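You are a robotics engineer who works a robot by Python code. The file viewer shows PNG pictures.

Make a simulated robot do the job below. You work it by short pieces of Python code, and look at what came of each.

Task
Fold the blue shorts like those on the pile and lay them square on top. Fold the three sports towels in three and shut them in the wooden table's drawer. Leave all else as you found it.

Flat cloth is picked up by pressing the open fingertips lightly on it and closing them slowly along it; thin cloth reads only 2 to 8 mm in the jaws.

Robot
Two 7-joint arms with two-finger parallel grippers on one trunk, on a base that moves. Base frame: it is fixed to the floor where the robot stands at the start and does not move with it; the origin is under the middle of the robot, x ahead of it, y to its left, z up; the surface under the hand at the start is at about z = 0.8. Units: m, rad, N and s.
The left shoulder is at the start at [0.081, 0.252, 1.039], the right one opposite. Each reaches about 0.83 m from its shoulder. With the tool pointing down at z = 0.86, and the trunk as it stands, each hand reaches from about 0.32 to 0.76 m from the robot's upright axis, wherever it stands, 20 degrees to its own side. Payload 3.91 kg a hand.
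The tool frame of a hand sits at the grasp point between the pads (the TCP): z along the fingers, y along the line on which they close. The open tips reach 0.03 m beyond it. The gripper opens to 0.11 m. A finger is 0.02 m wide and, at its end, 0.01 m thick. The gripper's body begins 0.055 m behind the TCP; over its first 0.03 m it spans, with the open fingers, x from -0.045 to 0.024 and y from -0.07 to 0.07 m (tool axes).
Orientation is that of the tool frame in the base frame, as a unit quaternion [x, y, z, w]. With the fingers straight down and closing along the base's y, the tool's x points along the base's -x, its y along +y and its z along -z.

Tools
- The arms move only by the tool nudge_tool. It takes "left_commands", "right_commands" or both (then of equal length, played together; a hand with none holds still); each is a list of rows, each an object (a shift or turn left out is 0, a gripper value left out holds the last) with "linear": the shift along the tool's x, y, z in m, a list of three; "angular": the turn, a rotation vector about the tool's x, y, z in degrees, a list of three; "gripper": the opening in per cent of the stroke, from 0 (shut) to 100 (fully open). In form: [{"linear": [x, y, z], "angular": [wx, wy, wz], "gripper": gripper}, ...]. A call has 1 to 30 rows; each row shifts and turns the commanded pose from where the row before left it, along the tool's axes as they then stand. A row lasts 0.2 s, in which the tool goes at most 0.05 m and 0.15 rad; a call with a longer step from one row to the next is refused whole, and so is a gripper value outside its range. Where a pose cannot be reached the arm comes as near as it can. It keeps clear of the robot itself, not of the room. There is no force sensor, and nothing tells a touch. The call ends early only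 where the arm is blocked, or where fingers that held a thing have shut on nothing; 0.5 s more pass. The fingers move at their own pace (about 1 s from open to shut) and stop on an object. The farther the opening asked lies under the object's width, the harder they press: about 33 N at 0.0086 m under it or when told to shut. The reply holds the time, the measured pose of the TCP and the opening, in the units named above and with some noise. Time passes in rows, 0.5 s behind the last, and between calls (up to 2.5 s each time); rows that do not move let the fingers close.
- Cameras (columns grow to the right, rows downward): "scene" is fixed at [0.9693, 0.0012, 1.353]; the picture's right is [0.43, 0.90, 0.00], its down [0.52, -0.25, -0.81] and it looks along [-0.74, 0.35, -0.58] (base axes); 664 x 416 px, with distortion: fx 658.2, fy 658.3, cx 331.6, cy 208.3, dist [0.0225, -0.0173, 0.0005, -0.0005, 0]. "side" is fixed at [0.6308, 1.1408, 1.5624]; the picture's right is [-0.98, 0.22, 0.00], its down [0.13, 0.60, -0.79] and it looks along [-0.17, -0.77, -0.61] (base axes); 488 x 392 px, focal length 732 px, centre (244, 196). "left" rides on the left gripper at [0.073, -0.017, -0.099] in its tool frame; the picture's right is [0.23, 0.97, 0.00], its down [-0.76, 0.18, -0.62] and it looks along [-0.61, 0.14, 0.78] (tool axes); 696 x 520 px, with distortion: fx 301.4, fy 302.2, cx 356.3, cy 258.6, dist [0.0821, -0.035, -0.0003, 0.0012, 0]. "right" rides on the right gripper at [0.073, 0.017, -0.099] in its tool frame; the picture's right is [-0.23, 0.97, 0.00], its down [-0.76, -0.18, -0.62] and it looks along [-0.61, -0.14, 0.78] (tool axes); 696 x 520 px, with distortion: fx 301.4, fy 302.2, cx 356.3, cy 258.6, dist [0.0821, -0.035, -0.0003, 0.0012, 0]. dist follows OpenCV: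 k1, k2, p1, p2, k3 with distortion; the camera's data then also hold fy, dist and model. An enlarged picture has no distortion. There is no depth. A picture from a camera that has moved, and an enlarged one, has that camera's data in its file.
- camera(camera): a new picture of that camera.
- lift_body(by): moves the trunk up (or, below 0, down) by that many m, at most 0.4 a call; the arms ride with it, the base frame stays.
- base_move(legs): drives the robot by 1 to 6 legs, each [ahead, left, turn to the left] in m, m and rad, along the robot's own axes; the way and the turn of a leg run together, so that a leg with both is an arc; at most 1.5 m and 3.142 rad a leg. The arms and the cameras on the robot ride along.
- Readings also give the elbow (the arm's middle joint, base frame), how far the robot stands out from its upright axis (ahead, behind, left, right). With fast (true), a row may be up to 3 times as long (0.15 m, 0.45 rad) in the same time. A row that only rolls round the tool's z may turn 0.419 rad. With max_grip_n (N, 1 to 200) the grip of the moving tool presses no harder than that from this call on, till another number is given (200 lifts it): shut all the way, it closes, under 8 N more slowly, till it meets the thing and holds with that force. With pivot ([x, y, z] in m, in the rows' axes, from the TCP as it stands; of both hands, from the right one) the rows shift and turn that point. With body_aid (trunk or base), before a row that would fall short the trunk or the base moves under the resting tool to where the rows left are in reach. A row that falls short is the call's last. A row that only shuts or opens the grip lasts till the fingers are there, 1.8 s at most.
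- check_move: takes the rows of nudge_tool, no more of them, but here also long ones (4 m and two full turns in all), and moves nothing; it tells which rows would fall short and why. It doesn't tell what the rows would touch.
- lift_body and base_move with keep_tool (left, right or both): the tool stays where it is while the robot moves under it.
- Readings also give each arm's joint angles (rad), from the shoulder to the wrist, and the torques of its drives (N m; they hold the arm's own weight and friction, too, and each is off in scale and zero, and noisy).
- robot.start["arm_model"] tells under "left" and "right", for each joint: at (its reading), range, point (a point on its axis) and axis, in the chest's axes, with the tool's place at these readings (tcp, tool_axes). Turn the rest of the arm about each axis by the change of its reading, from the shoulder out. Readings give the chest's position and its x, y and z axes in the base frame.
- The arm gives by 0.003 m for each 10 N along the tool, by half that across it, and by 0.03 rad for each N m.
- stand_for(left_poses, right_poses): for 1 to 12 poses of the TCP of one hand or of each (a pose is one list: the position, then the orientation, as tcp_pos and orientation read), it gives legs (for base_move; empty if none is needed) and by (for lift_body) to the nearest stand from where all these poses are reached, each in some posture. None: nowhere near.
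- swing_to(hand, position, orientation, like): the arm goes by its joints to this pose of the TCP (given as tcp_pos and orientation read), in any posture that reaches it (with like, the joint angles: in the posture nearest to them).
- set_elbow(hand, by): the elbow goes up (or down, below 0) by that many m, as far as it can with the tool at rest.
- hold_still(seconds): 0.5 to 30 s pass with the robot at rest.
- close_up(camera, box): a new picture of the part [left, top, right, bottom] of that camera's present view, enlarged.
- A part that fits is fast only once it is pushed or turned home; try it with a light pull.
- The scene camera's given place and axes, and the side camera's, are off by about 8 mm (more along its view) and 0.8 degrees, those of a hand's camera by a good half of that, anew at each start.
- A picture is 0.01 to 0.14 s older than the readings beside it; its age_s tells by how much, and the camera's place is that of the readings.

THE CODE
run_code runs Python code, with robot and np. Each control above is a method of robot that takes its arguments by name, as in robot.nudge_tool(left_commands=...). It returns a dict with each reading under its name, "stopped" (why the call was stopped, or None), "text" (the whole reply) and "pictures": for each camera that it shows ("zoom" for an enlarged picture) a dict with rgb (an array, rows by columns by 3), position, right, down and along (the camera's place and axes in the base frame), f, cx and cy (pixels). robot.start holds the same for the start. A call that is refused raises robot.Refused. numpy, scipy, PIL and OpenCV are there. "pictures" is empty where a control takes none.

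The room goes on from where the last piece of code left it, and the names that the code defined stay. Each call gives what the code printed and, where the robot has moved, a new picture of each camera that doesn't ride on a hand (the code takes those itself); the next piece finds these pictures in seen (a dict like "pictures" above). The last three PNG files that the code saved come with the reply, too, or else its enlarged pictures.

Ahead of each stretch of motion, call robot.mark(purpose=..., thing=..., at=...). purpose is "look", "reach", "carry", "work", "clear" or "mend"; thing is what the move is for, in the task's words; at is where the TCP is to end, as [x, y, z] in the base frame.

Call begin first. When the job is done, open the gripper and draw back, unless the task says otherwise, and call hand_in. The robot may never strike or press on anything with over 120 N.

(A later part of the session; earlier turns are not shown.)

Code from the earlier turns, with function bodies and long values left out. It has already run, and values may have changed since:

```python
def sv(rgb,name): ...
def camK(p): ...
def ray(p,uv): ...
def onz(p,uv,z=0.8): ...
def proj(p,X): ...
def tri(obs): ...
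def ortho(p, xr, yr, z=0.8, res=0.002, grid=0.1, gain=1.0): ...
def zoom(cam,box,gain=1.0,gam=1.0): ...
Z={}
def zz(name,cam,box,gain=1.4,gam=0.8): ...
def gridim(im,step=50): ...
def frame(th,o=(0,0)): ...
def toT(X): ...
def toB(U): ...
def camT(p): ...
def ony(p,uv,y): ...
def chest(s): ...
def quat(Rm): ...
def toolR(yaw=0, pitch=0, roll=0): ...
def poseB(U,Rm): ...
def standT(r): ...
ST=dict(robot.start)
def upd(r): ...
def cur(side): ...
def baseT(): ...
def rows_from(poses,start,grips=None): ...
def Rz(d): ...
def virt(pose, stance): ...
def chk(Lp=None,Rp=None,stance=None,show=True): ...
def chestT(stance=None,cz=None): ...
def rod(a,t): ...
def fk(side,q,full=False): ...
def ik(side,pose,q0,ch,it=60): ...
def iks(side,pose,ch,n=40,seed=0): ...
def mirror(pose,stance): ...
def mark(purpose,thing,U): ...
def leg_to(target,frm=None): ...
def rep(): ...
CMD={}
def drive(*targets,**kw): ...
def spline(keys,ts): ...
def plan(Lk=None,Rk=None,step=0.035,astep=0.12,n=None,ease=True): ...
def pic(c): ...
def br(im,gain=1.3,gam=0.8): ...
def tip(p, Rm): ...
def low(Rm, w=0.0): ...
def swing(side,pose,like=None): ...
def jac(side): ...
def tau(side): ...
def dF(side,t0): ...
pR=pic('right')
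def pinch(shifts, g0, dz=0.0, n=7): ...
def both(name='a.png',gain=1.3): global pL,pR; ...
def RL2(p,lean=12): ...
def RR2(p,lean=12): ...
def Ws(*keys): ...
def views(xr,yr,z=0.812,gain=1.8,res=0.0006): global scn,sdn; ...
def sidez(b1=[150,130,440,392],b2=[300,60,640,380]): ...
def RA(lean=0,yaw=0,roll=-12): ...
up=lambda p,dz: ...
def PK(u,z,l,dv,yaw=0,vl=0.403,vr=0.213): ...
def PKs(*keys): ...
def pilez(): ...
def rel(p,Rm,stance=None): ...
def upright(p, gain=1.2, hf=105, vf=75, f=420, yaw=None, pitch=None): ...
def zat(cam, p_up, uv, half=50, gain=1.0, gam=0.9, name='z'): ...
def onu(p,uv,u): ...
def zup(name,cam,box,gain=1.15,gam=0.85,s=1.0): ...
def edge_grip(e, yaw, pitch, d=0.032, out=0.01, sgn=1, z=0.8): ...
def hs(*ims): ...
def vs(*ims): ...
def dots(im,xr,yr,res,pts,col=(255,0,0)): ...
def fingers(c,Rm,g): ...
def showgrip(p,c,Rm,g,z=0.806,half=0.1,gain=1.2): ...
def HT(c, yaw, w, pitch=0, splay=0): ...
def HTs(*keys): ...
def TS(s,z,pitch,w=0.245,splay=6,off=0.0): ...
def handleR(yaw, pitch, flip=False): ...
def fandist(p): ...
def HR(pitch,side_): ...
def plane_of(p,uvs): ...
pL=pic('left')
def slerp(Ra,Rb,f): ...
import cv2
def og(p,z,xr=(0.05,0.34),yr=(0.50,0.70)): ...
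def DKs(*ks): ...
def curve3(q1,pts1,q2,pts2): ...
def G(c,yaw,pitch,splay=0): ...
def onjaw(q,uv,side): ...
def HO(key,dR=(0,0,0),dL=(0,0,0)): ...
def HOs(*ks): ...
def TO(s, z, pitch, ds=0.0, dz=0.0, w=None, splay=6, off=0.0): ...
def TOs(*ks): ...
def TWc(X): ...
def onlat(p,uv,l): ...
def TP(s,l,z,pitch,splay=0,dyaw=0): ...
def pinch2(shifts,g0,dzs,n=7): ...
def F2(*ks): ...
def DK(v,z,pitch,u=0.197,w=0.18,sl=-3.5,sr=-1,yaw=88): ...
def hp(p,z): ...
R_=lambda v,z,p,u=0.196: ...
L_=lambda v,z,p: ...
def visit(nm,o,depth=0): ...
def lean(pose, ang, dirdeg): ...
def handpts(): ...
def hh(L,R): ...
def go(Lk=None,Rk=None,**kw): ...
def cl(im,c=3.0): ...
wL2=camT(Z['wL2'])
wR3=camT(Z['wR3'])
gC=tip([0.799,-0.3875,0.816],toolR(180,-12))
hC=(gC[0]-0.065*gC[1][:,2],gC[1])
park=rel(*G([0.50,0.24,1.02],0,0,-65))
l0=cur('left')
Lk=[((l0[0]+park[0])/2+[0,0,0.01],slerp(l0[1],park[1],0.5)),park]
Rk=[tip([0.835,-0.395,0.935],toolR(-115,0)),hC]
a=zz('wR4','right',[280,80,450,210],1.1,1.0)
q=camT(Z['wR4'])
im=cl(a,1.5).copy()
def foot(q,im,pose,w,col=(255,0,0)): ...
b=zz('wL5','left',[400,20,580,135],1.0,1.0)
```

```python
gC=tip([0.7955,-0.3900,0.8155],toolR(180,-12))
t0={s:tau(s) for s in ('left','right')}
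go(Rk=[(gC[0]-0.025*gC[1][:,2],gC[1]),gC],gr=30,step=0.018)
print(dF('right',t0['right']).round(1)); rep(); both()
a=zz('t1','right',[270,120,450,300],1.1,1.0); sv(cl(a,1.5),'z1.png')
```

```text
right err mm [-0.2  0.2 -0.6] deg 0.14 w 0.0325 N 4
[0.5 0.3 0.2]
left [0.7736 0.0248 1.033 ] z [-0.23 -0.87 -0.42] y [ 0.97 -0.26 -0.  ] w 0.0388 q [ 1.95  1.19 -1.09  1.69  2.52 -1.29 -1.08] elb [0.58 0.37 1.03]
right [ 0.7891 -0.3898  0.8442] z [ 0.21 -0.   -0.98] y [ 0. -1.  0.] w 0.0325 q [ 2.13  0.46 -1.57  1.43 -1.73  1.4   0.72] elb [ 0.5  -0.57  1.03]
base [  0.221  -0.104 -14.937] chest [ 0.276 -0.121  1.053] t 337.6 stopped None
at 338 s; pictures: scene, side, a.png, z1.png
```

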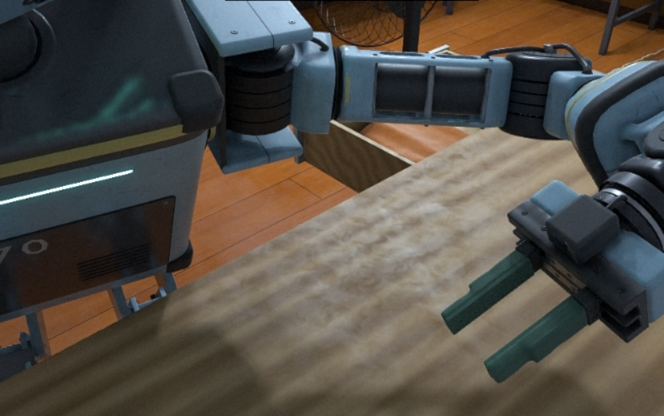

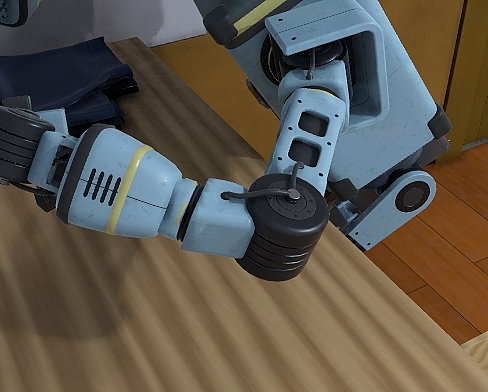

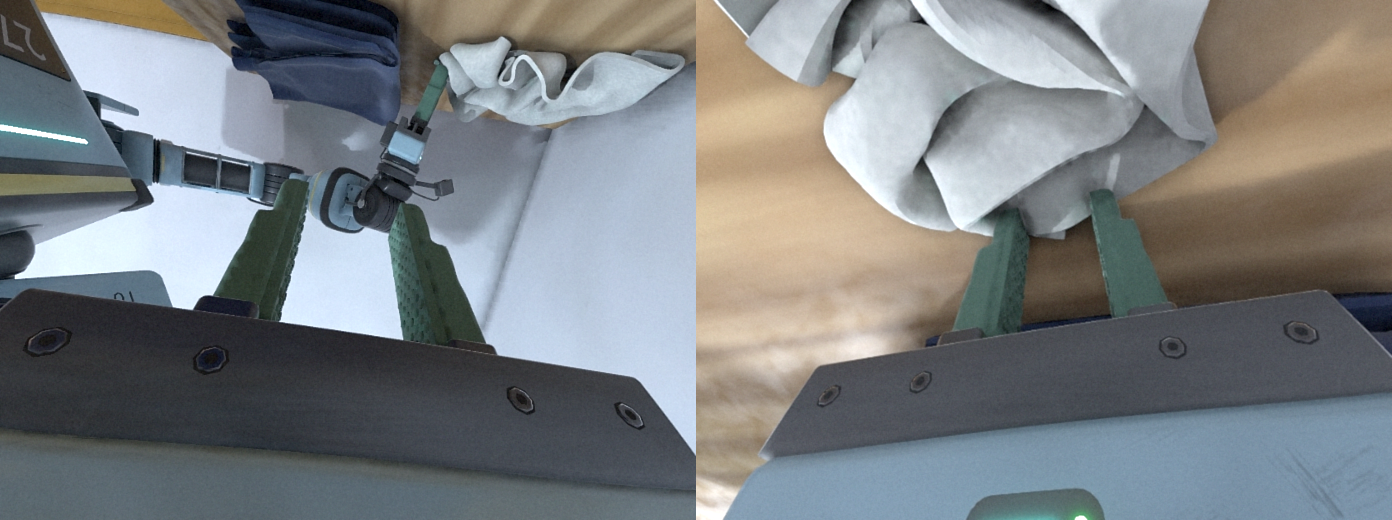

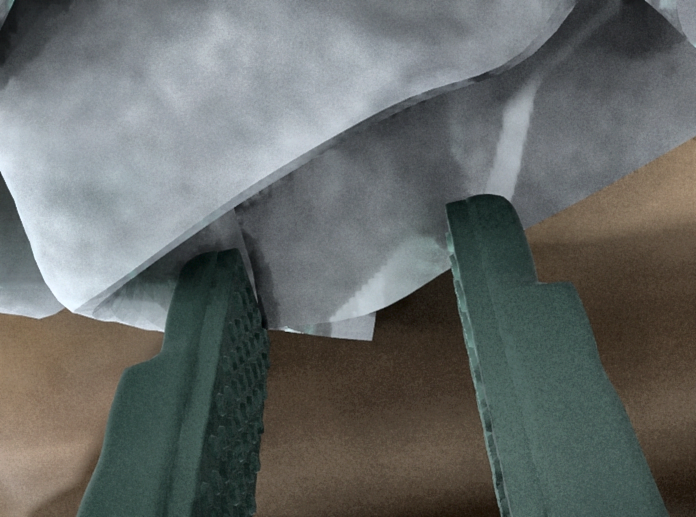

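```python
pinch2({'right':np.array([0.001,0.011,0])},30,{'right':-0.002},n=6)
both()
a=zz('t1','right',[270,120,450,300],1.1,1.0); sv(cl(a,1.5),'z1.png')
```

```text
right err mm [-0.4 -0.7 -0.2] w 0.0053 None
at 339 s; pictures: scene, side, a.png, z1.png
```

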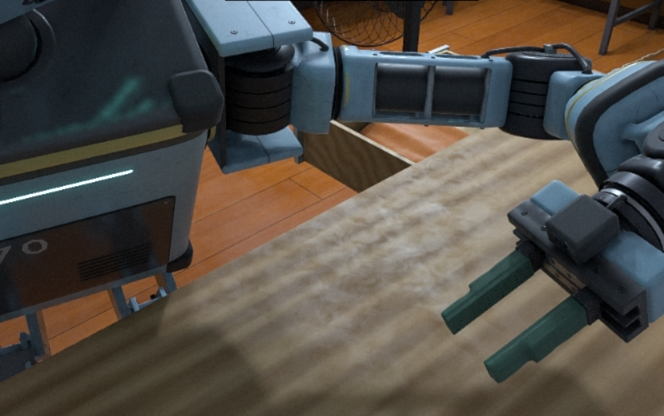

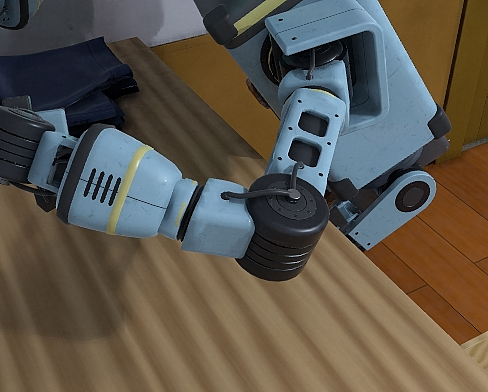

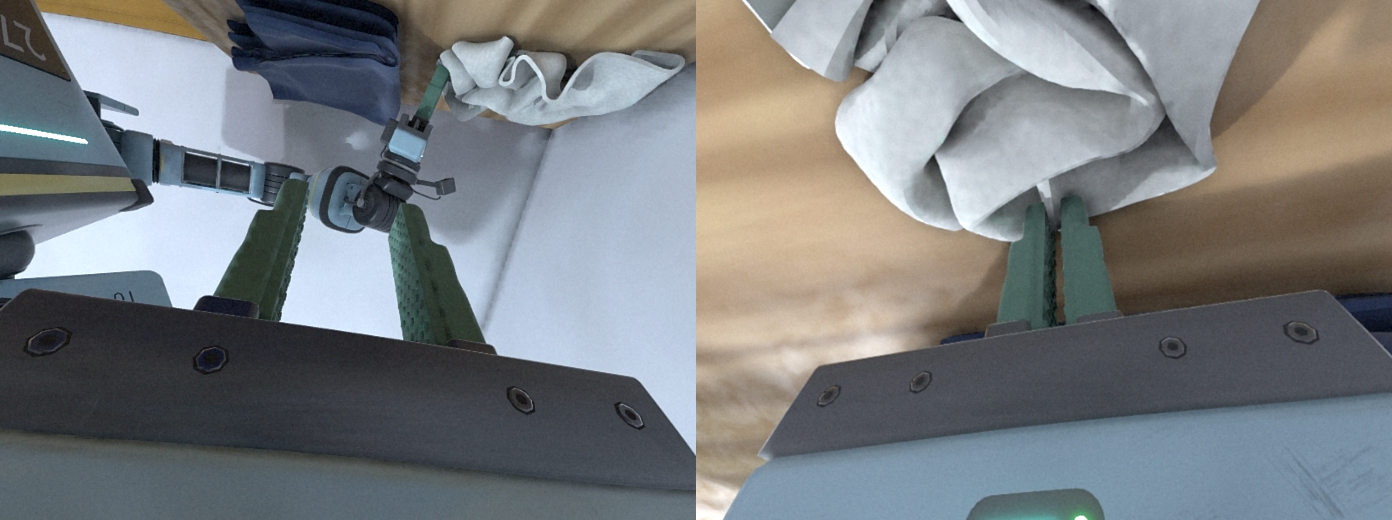

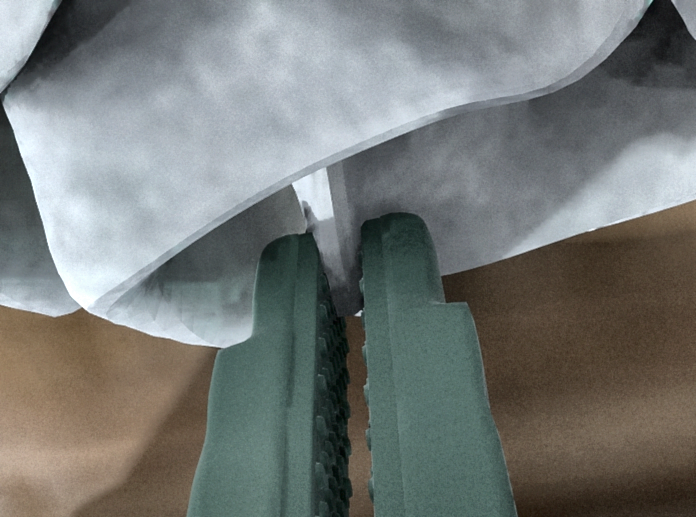

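```python
print('scene cam in left view',proj(pL,np.array([[0.927,-0.28,1.353]])))
mark('carry','white sports towel',[0.62,0.02,1.28])
go(Rk=[tip([0.797,-0.379,0.86],toolR(180,-12)),tip([0.81,-0.365,0.93],toolR(185,-14)),tip([0.83,-0.34,1.02],toolR(195,-18))],step=0.028)
rep(); both()
b=zz('wL5','left',[400,20,696,260],1.0,1.0); sv(cl(b[::-1,::-1].copy(),1.5),'z2.png')
```

```text
scene cam in left view [[441.87395401 443.36566148]]
right err mm [-0.3 -0.5  0.4] deg 0.22 w 0.0053 N 8
left [0.7736 0.0248 1.033 ] z [-0.23 -0.87 -0.42] y [ 0.97 -0.26 -0.  ] w 0.0388 q [ 1.95  1.19 -1.09  1.69  2.52 -1.29 -1.08] elb [0.58 0.37 1.02]
right [ 0.8207 -0.3429  1.0489] z [ 0.3   0.08 -0.95] y [ 0.26 -0.97 -0.  ] w 0.0053 q [ 2.41  0.28 -1.4   1.16 -1.56  1.59  0.37] elb [ 0.52 -0.51  1.13]
base [  0.221  -0.104 -14.937] chest [ 0.277 -0.121  1.054] t 341.2 stopped None
at 342 s; pictures: scene, side, a.png, z2.png
```

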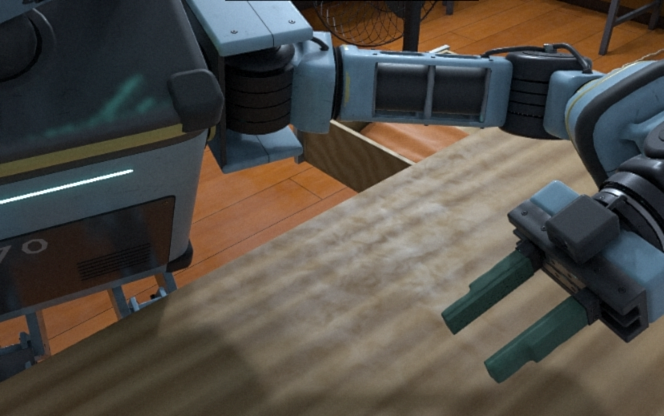

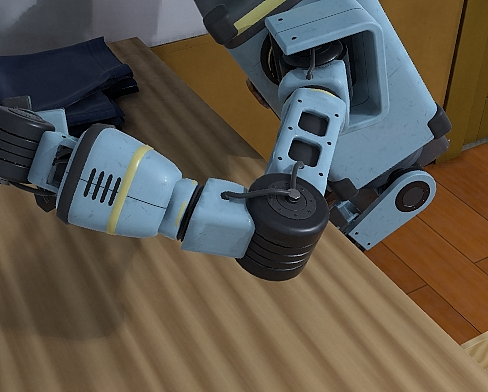

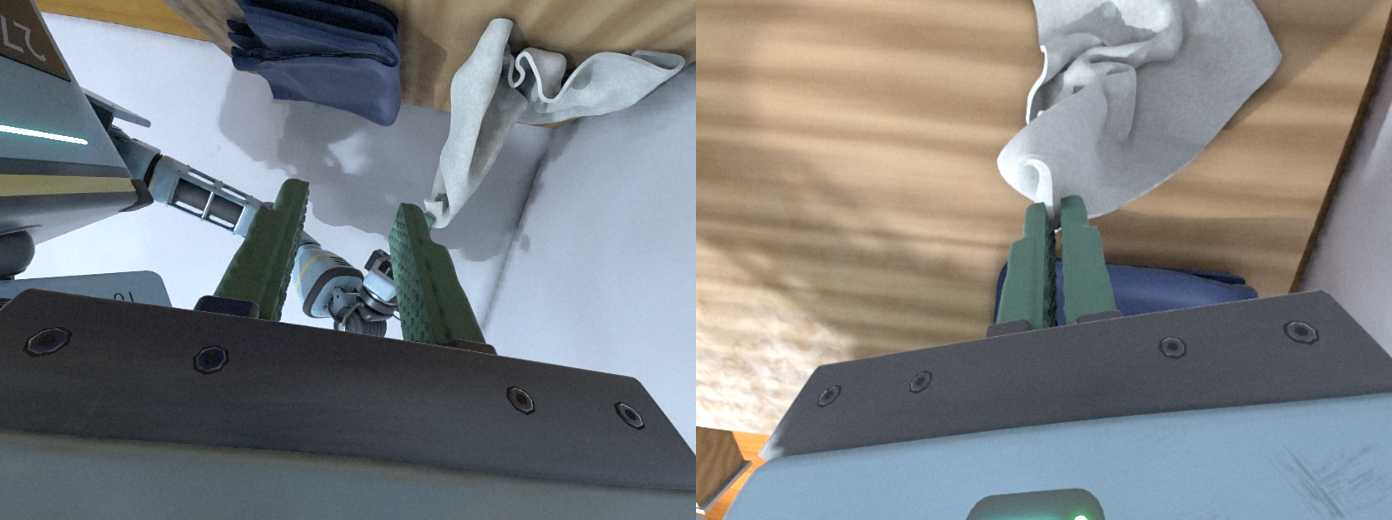

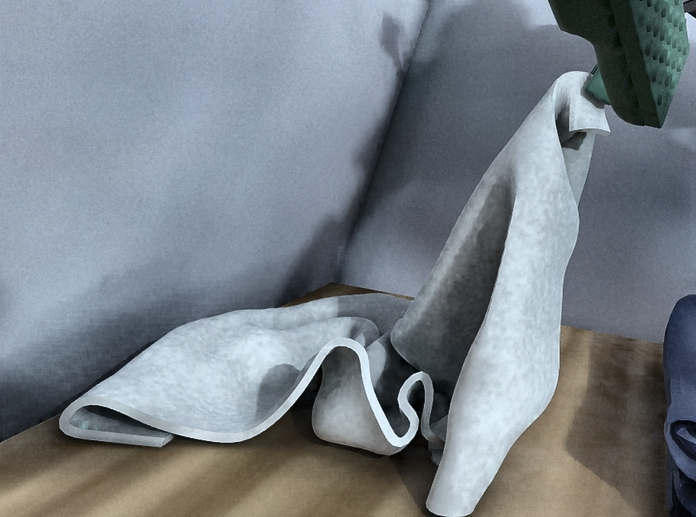

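```python
k=rel(*G([0.685,-0.055,1.14],0,32,4))
print(k[0])
go(Rk=[k],step=0.03,astep=0.13)
drive((0.19,0.13,0)); rep(); both()
```

```text
[ 0.8530353  -0.33177207  1.16537947]
right err mm [-0.5  0.1  0.4] deg 0.26 w 0.0053 N 9
left [0.6877 0.4058 1.0329] z [ 0.01 -0.91 -0.42] y [ 1.    0.01 -0.  ] w 0.0388 q [ 1.95  1.19 -1.09  1.69  2.52 -1.29 -1.08] elb [0.41 0.68 1.03]
right [0.8579 0.0827 1.1653] z [ 0.53  0.07 -0.85] y [0.85 0.   0.53] w 0.0053 q [ 2.61  0.12 -1.42  0.93 -1.68  1.57 -0.78] elb [ 0.56 -0.13  1.19]
base [0.183 0.13  0.303] chest [0.247 0.134 1.054] t 347.7 stopped None
at 348 s; pictures: scene, side, a.png
```

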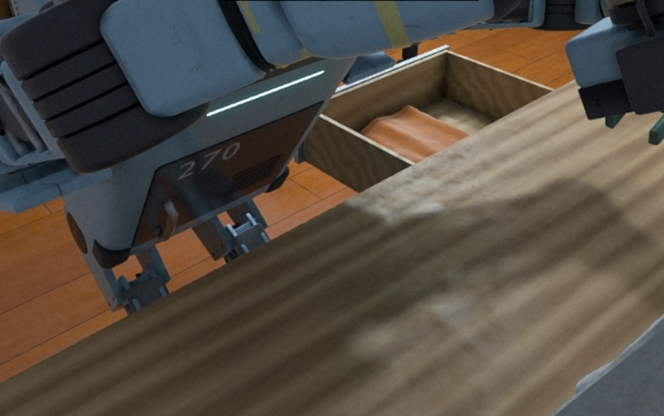

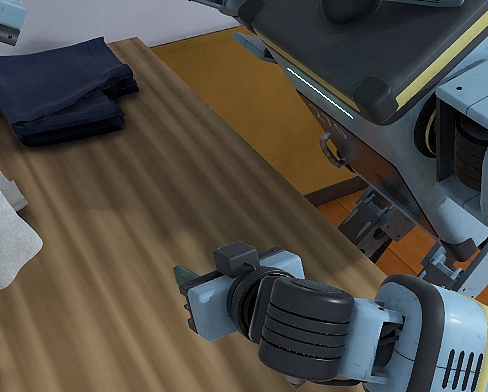

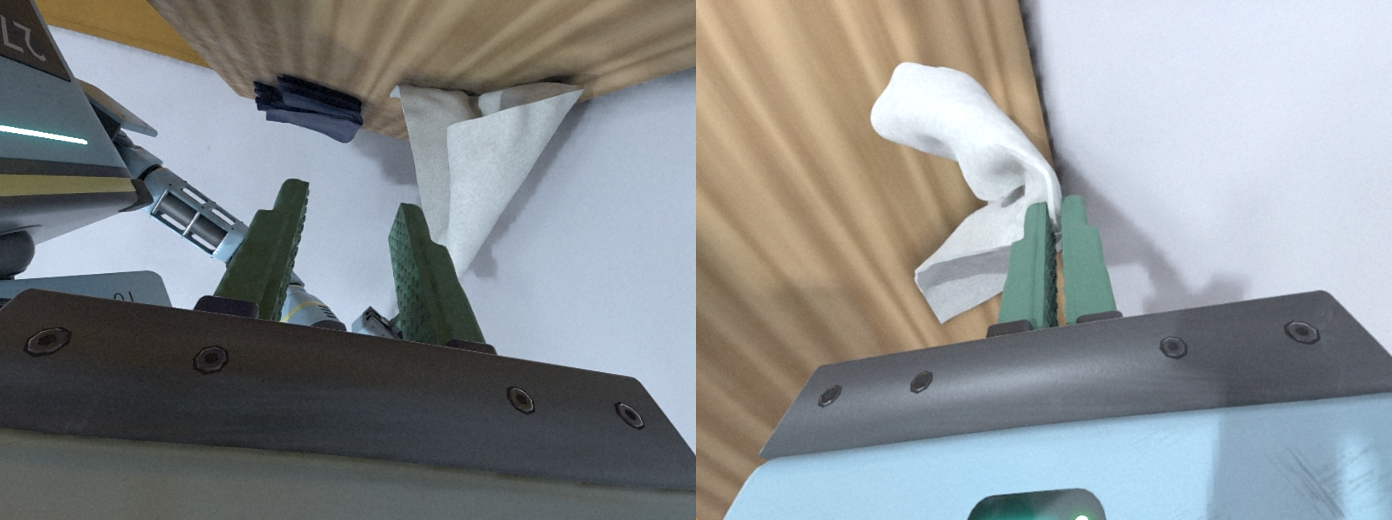

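```python
qL=zup('hL','left',[370,60,610,290],1.0,1.0); sv(gridim(cl(qL['rgb'],1.5)),'z1.png')
a=zz('hR','right',[160,50,420,330],1.0,1.0); qR=camT(Z['hR']); sv(gridim(cl(a,1.5)),'z2.png')
b=zz('hS','side',[0,150,110,310],1.2,1.0); qS=camT(Z['hS']); sv(gridim(cl(b,1.5)),'z3.png')
```

```text
at 350 s; pictures: z1.png, z2.png, z3.png
```

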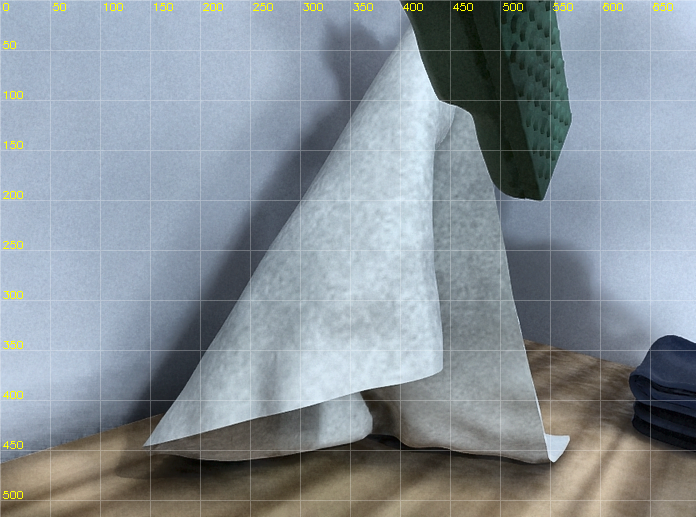

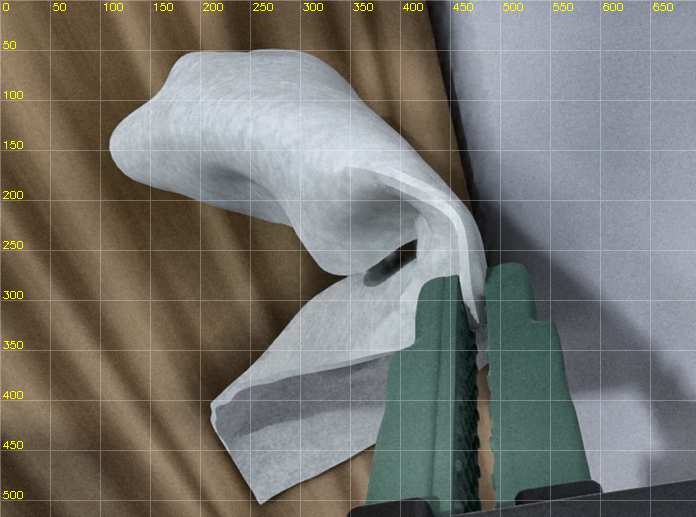

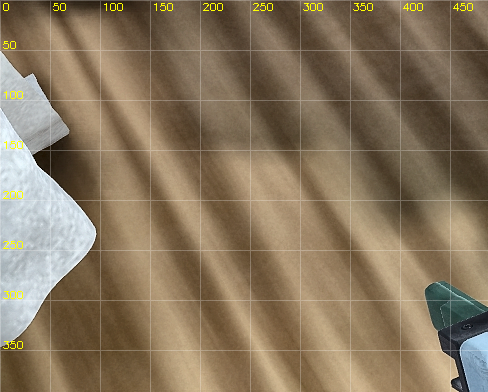

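```python
k=rel(*G([0.665,-0.06,1.325],0,56,6))
go(Rk=[k],step=0.03)
drive((0.02,0.125,0)); rep(); both()
```

```text
right err mm [ 0.1 -1.8  0. ] deg 0.13 w 0.0053 N 7
left [0.5267 0.399  1.0334] z [ 0.   -0.91 -0.42] y [1. 0. 0.] w 0.0388 q [ 1.95  1.19 -1.09  1.69  2.52 -1.29 -1.08] elb [0.25 0.68 1.02]
right [0.6614 0.0628 1.3425] z [ 0.82  0.11 -0.56] y [0.56 0.   0.83] w 0.0053 q [ 2.82  0.16 -1.31  0.96 -1.87  1.49 -0.82] elb [ 0.36 -0.15  1.25]
base [ 0.026  0.126 -0.155] chest [0.085 0.128 1.053] t 353.8 stopped None
at 354 s; pictures: scene, side, a.png
```

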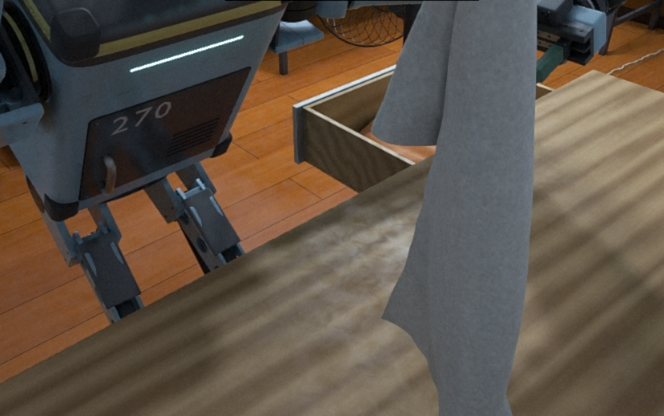

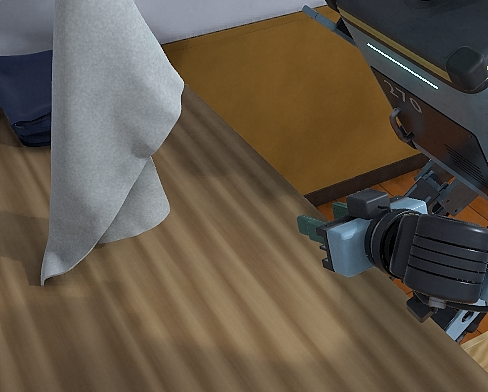

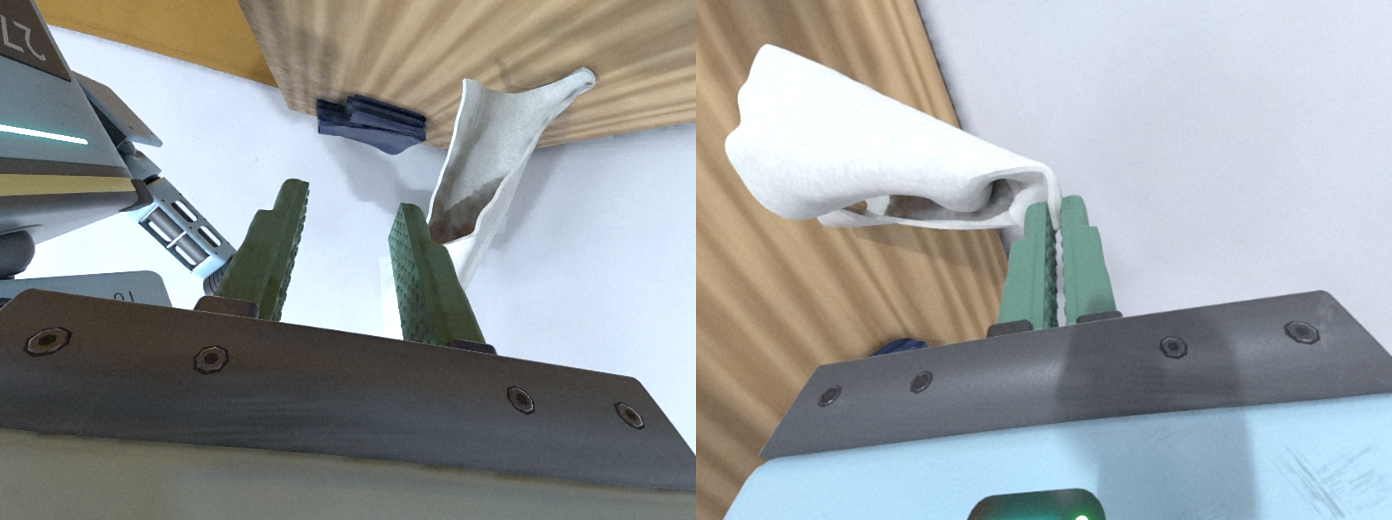

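```python
qL=zup('hL','left',[370,150,560,340],1.0,1.0)
a=zz('hR','right',[20,110,370,270],0.9,1.3); qR=camT(Z['hR'])
b=zz('hS','scene',[340,0,560,170],1.6,1.0); qC=camT(Z['hS'])
c=zz('hD','side',[40,20,220,260],1.3,1.0); qS=camT(Z['hD'])
sv(np.hstack([gridim(cl(qL['rgb'],1.5)),gridim(cl(a,2))]),'z1.png'); sv(np.hstack([gridim(cl(b,1.5))[:392],gridim(cl(c,1.5))]),'z2.png')
```

```text
at 358 s; pictures: z1.png, z2.png
```

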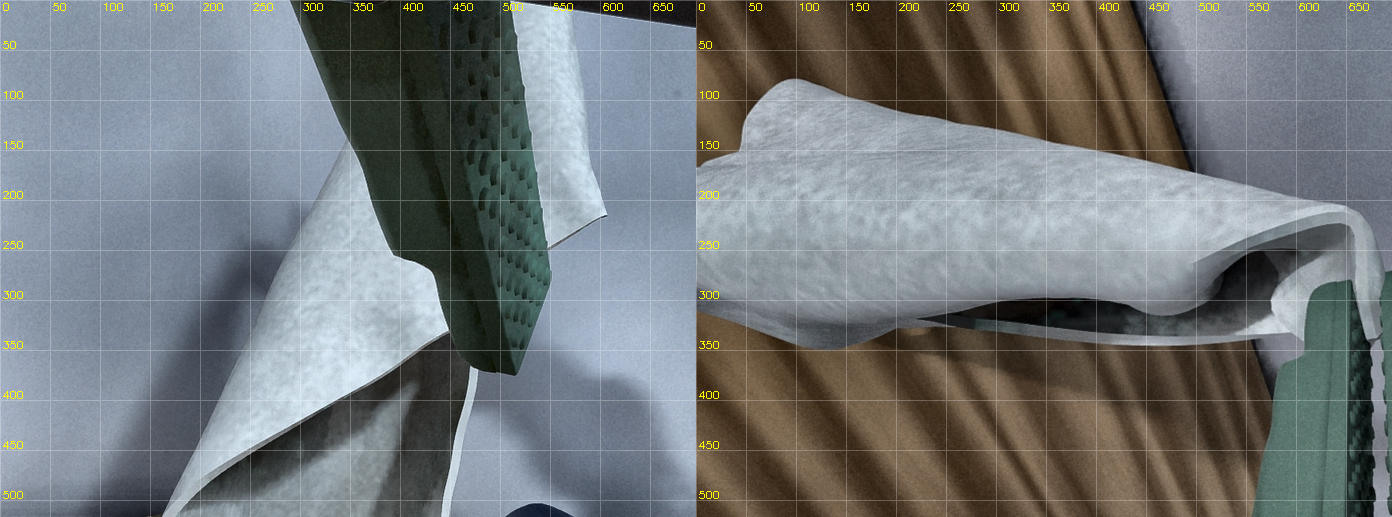

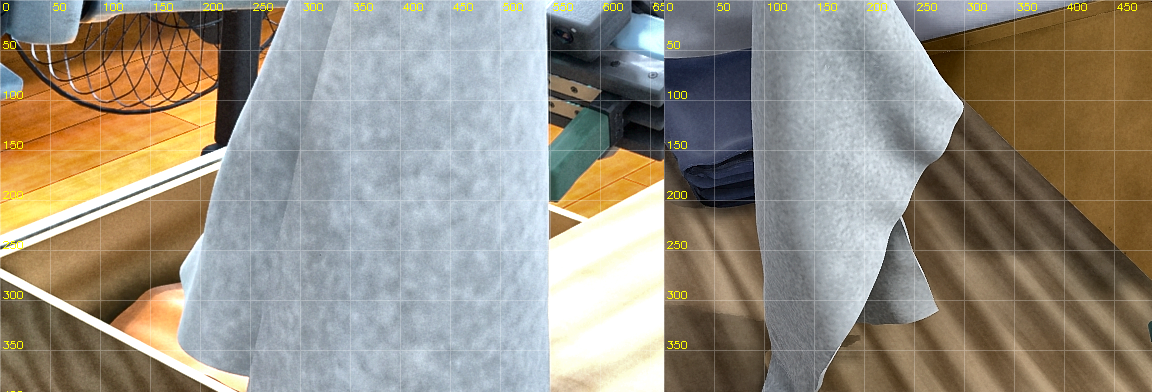

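```python
qL=zup('hL','left',[440,40,620,175],1.0,1.0)
c=zz('hD','side',[10,170,200,320],1.3,1.0); qS=camT(Z['hD'])
b=zz('hS','scene',[350,270,580,416],1.6,1.0); qC=camT(Z['hS'])
sv(gridim(cl(qL['rgb'],1.5)),'z1.png'); sv(np.hstack([gridim(cl(b,1.5))[:392],gridim(cl(c,1.5))]),'z2.png')
sc,sd=pic('scene'),pic('side')
print('C4',tri([(sc,[383,319]),(sd,[170,210]),(pL,[465,79])]))
print('tail',tri([(sd,[43,285]),(pL,[587,69])]))
print('apex',tri([(sc,[372,135]),(sd,[183,88]),(pL,[380,259])]))
```

```text
C4 (array([0.62139028, 0.10110755, 0.86447533]), [0.024275773893480873, 0.015660421151287386, 0.03710420104844401])
tail (array([0.81334926, 0.09730302, 0.80667302]), [0.0021780660915432107, 0.002178066091543244])
apex (array([0.58670489, 0.10038055, 1.0810738 ]), [0.020419701758704074, 0.014023365328290831, 0.025445433264532007])
at 361 s; pictures: z1.png, z2.png
```

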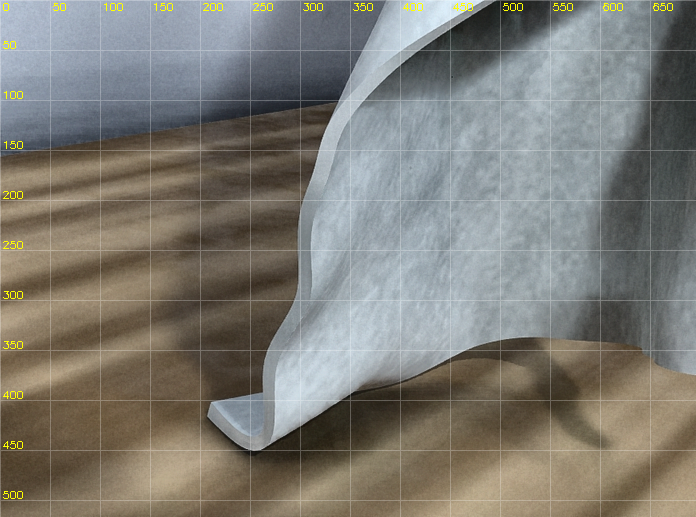

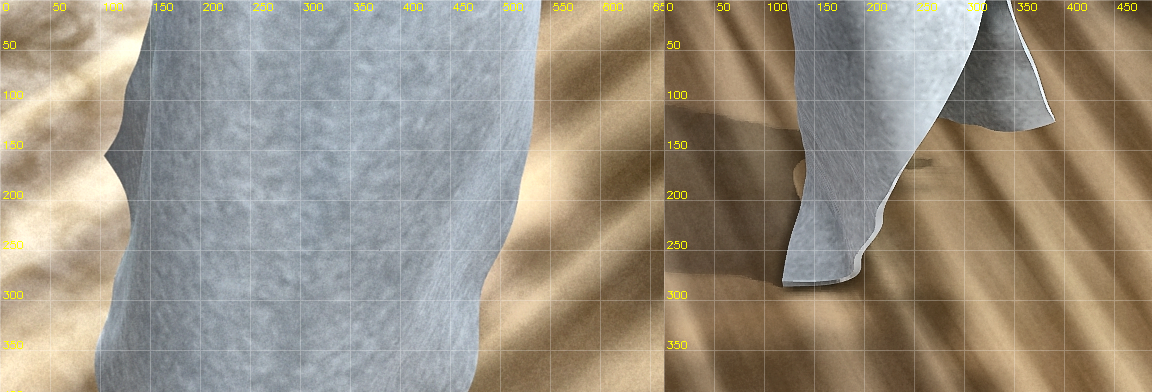

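```python
sc,sd=pic('scene'),pic('side'); both()
sv(np.hstack([gridim(cv2.resize(np.clip(sc['rgb'][:400,300:600]*1.5,0,255).astype(np.uint8),None,fx=2,fy=2),100)[:784],gridim(cv2.resize(sd['rgb'][:,:260].astype(np.uint8),None,fx=2,fy=2),100)]),'z1.png')
```

```text
at 361 s; pictures: a.png, z1.png
```

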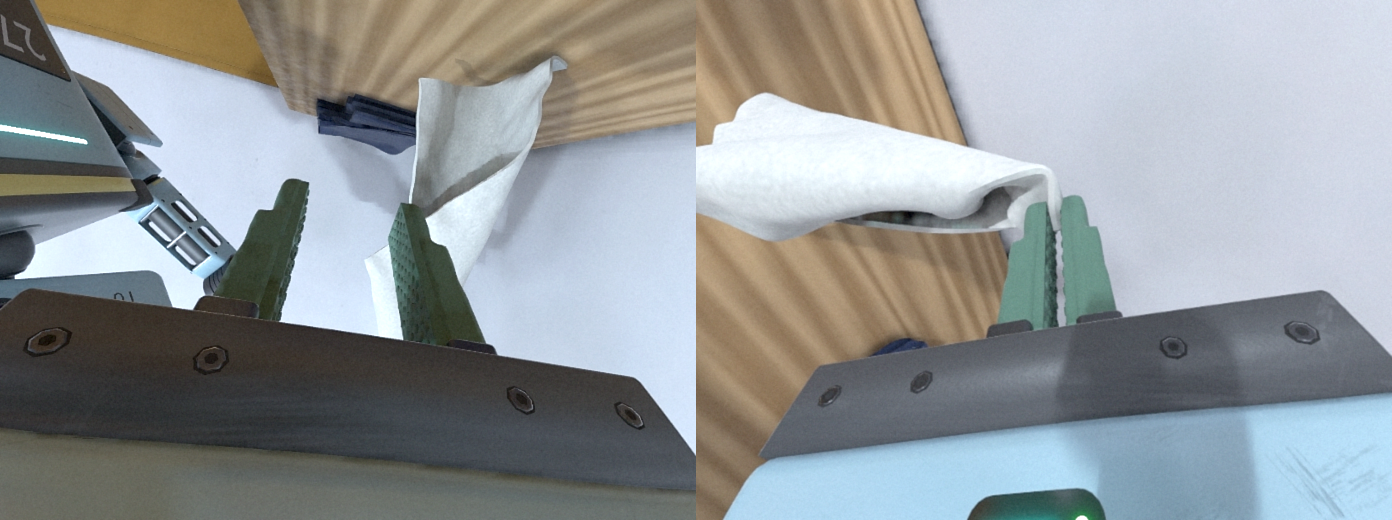

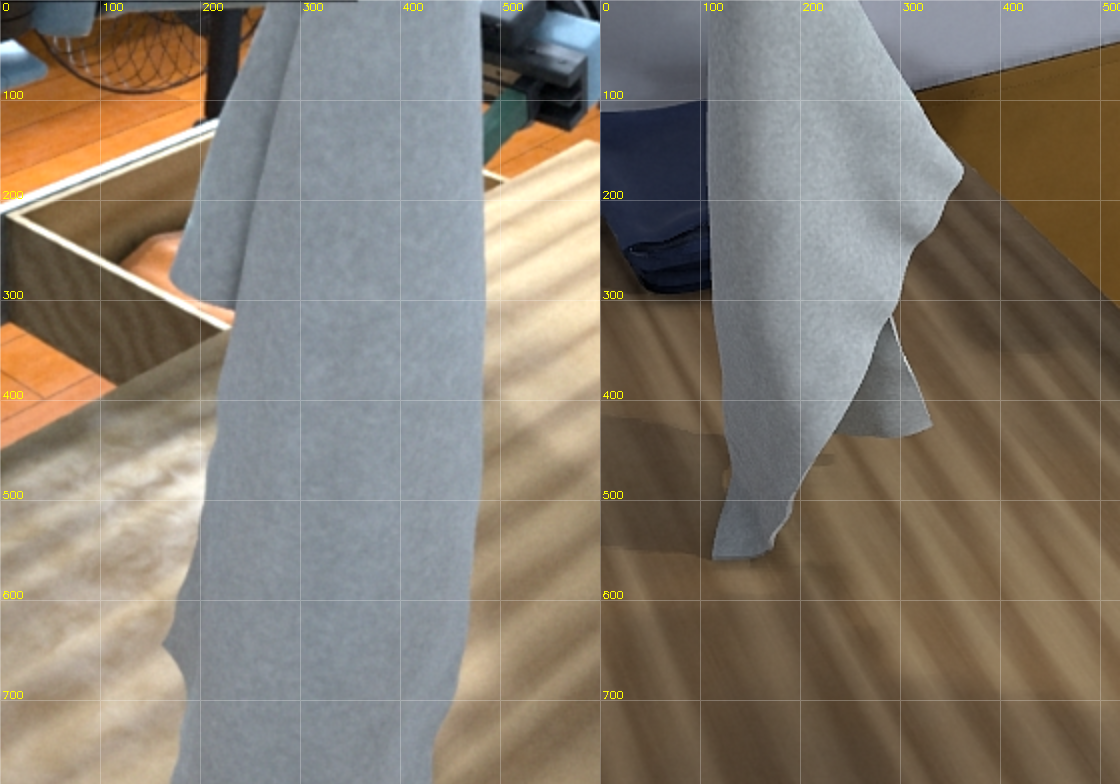

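```python
print('C4',tri([(sc,[381,322]),(sd,[165,212]),(pL,[418,78])]))
print('C1',tri([(sd,[57,279]),(pL,[568,68])]))
print('nose',tri([(sd,[181,86]),(pL,[364,259])]))
print('nose scene',tri([(sd,[181,86]),(sc,[385,137])]), tri([(pL,[380,247]),(sc,[385,137])]))
print('right wall',[tri([(sc,uv),(pR,uv2)]) for uv,uv2 in [([385,137],[0,220]),([417,154],[80,240])]])
print('E1',curve3(sd,[[178,95],[170,112],[158,125],[150,145],[140,170],[125,205],[105,235]],pL,[[364,259],[390,243],[420,222],[460,198],[500,172],[530,148],[540,120],[545,95],[552,70]]).shape)
```

```text
C4 (array([0.60472136, 0.08512775, 0.85832454]), [0.004557501666811355, 0.004675496843010564, 0.0004322567801957764])
C1 (array([0.79105959, 0.09447558, 0.80805518]), [0.0004966183247171848, 0.0004966183247172548])
nose (array([0.58385238, 0.12688922, 1.093059  ]), [0.005346972265284594, 0.005346972265284746])
nose scene (array([0.57772412, 0.09769168, 1.0689665 ]), [0.004096303074906452, 0.004096303074906588]) (array([0.60938111, 0.06785789, 1.08759261]), [0.001781147095737524, 0.0017811470957379127])
right wall [(array([0.59304229, 0.08685797, 1.07531116]), [0.0015905188872641545, 0.0015905188872639565]), (array([0.63184495, 0.06319872, 1.08666385]), [0.011620850678770268, 0.011620850678770249])]
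[178, 95] [0.595 0.131 1.08 ] 0.0002
[170, 112] [0.611 0.137 1.063] 0.0001
[158, 125] [0.628 0.134 1.046] 0.0003
[150, 145] [0.645 0.143 1.025] 0.0002
[140, 170] [0.667 0.156 1.   ] 0.0001
[125, 205] [0.698 0.171 0.963] 0.0002
[105, 235] [0.731 0.169 0.924] 0.0
E1 (7, 3)
at 361 s; pictures: none, as the robot has not moved
```

```python
def LN(c,dirdeg,sp=68): return G(c,dirdeg+90,0,-sp)
tn=np.array([0.617,0.100,1.108])
for d in (-15,-25,-35):
    g=LN(tn,d); pre=(g[0]-0.085*g[1][:,2],g[1])
    spread=LN([0.645,0.29,1.17],-70,60)
    print(d,g[1][:,2].round(2),end=' '); go([pre,g,spread],dry=True)
```

```text
-15 [ 0.9  -0.24 -0.37] CHECK 22 every row is in reach
-25 [ 0.84 -0.39 -0.37] CHECK 20 every row is in reach
-35 [ 0.76 -0.53 -0.37] CHECK 20 every row is in reach
at 361 s; pictures: scene, side
```

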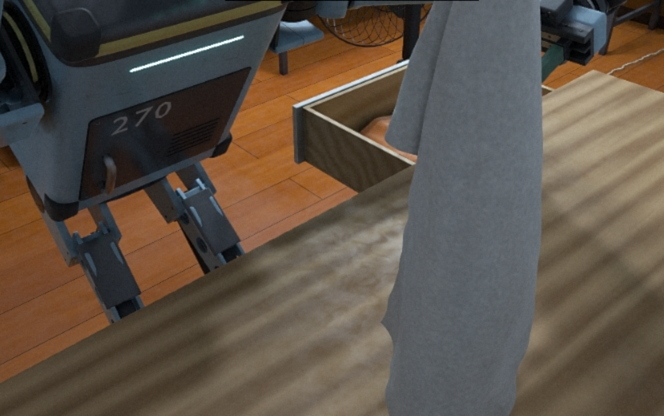

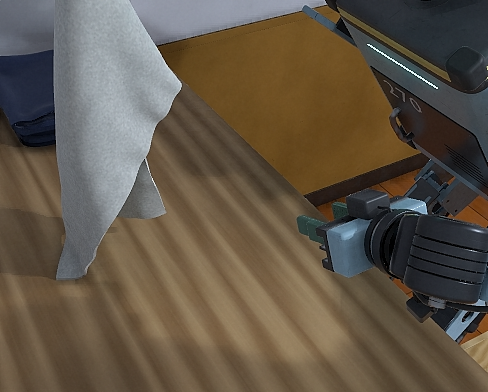

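```python
g=LN(tn,-20); pre=(g[0]-0.08*g[1][:,2],g[1])
mark('reach','white sports towel',g[0])
go([pre],gl=[40,85,85],step=0.035,astep=0.14)
rep(); both()
qL=zup('hL','left',[180,0,560,290],1.1,0.9); sv(gridim(cl(qL['rgb'],2)),'z1.png')
```

```text
left err mm [ 0.4 -0.4 -0.5] deg 0.09 w 0.0938 N 10
left [0.5216 0.1345 1.1487] z [ 0.87 -0.32 -0.37] y [ 0.34  0.94 -0.  ] w 0.0938 q [ 2.57  0.45 -1.37  2.14  0.92 -1.46  1.41] elb [0.39 0.5  1.17]
right [0.6625 0.0632 1.3415] z [ 0.82  0.11 -0.56] y [0.56 0.   0.83] w 0.0053 q [ 2.82  0.16 -1.31  0.96 -1.87  1.49 -0.82] elb [ 0.36 -0.15  1.25]
base [ 0.025  0.126 -0.155] chest [0.086 0.128 1.053] t 363.6 stopped None
at 365 s; pictures: scene, side, a.png, z1.png
```

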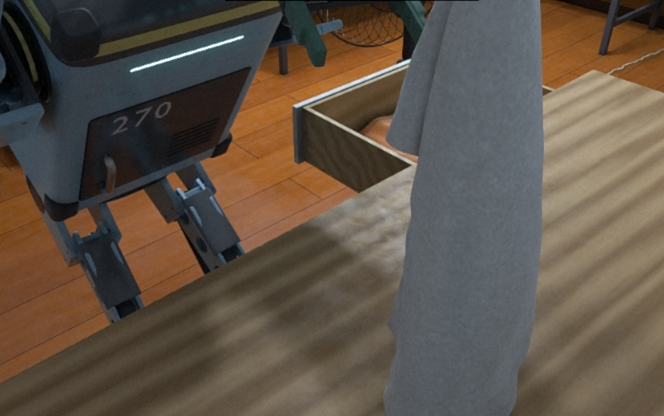

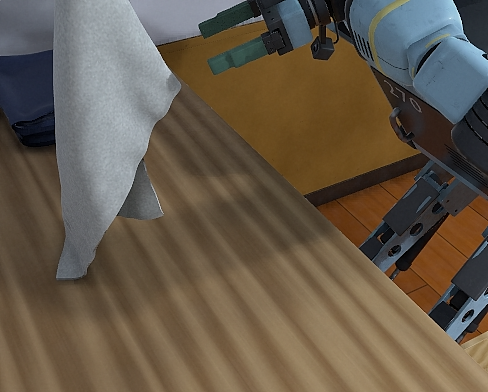

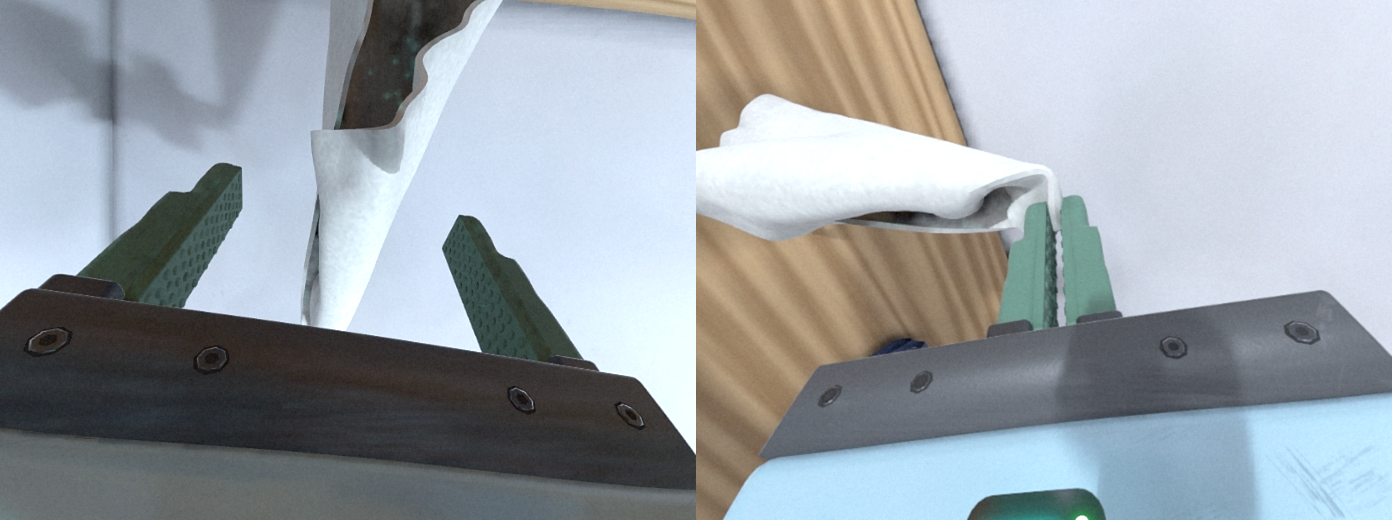

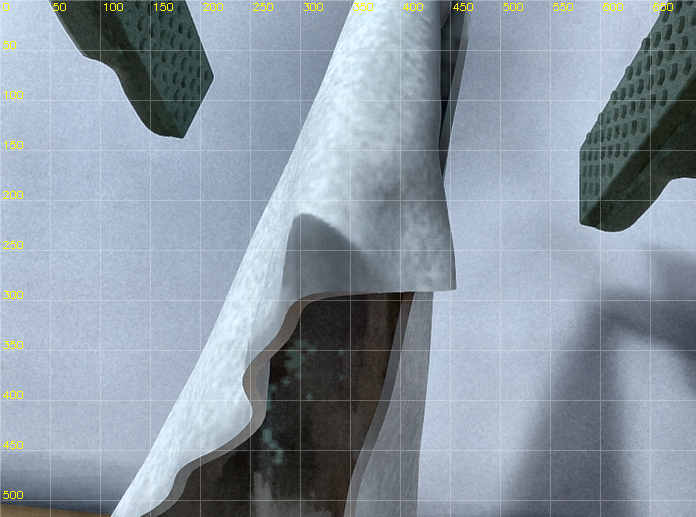

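```python
g=LN([0.622,0.100,1.103],-20)
go([g],gl=[85,85,75],step=0.022)
p,Rm=CMD['left']
upd(robot.nudge_tool(left_commands=rows_from([(p,Rm)]*5,(p,Rm),[55,35,18,0,None]))); print(ST['left_width'])
both()
```

```text
left err mm [ 0.5  0.  -0.3] deg 0.31 w 0.0826 N 4
0.0056
at 369 s; pictures: scene, side, a.png
```

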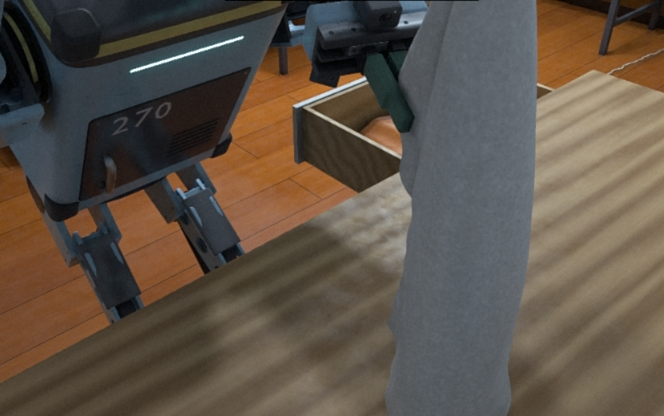

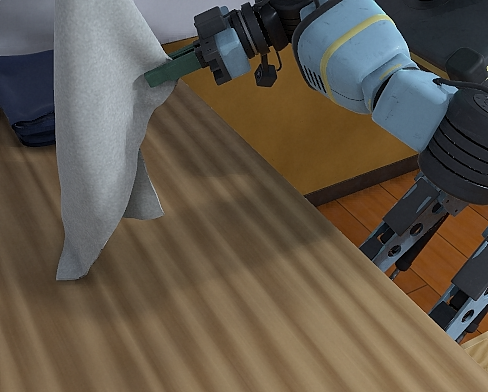

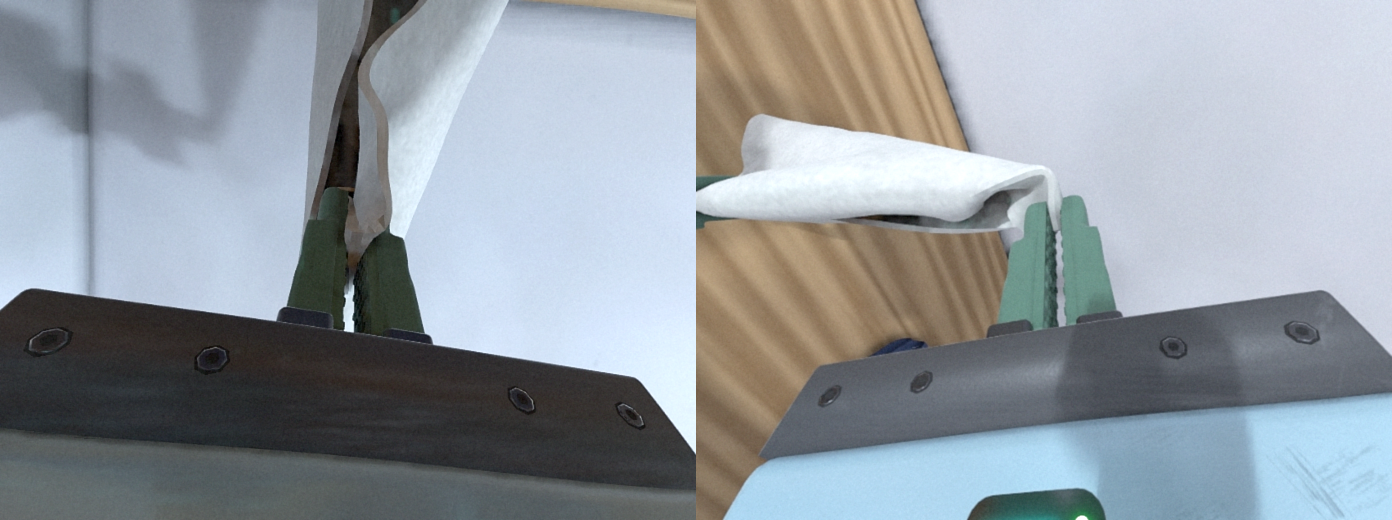

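```python
mark('work','white sports towel',[0.68,0.21,1.2])
Rt=[np.array([0.686,0.05,1.318]),np.array([0.686,0.03,1.308]),np.array([0.686,0.015,1.30])]
dirs=[np.array([-0.05,0.10,-0.195]),np.array([-0.025,0.16,-0.155]),np.array([0,0.195,-0.113])]
Lk=[LN(r+d/np.linalg.norm(d)*0.226,a,sp) for r,d,a,sp in zip(Rt,dirs,(-40,-62,-80),(68,66,64))]
Rk=[G(r,0,p,6) for r,p in zip(Rt,(55,54,53))]
go(Lk,Rk,step=0.028,astep=0.13)
rep(); both()
```

```text
left err mm [ 0.3 -0.1 -0. ] deg 0.23 w 0.0053 N 9
right err mm [-0.9 -0.3  0.8] deg 0.35 w 0.0053 N 9
left [0.6816 0.237  1.1998] z [ 0.16 -0.89 -0.44] y [ 0.98  0.17 -0.  ] w 0.0053 q [ 2.37  0.44 -1.09  0.91  2.2  -1.36 -0.76] elb [0.4  0.5  1.12]
right [0.6613 0.0116 1.3188] z [ 0.8   0.11 -0.6 ] y [0.6 0.  0.8] w 0.0053 q [ 2.78  0.31 -1.3   1.1  -1.83  1.52 -0.82] elb [ 0.36 -0.2   1.24]
base [ 0.025  0.126 -0.155] chest [0.085 0.128 1.053] t 371.1 stopped None
at 372 s; pictures: scene, side, a.png
```

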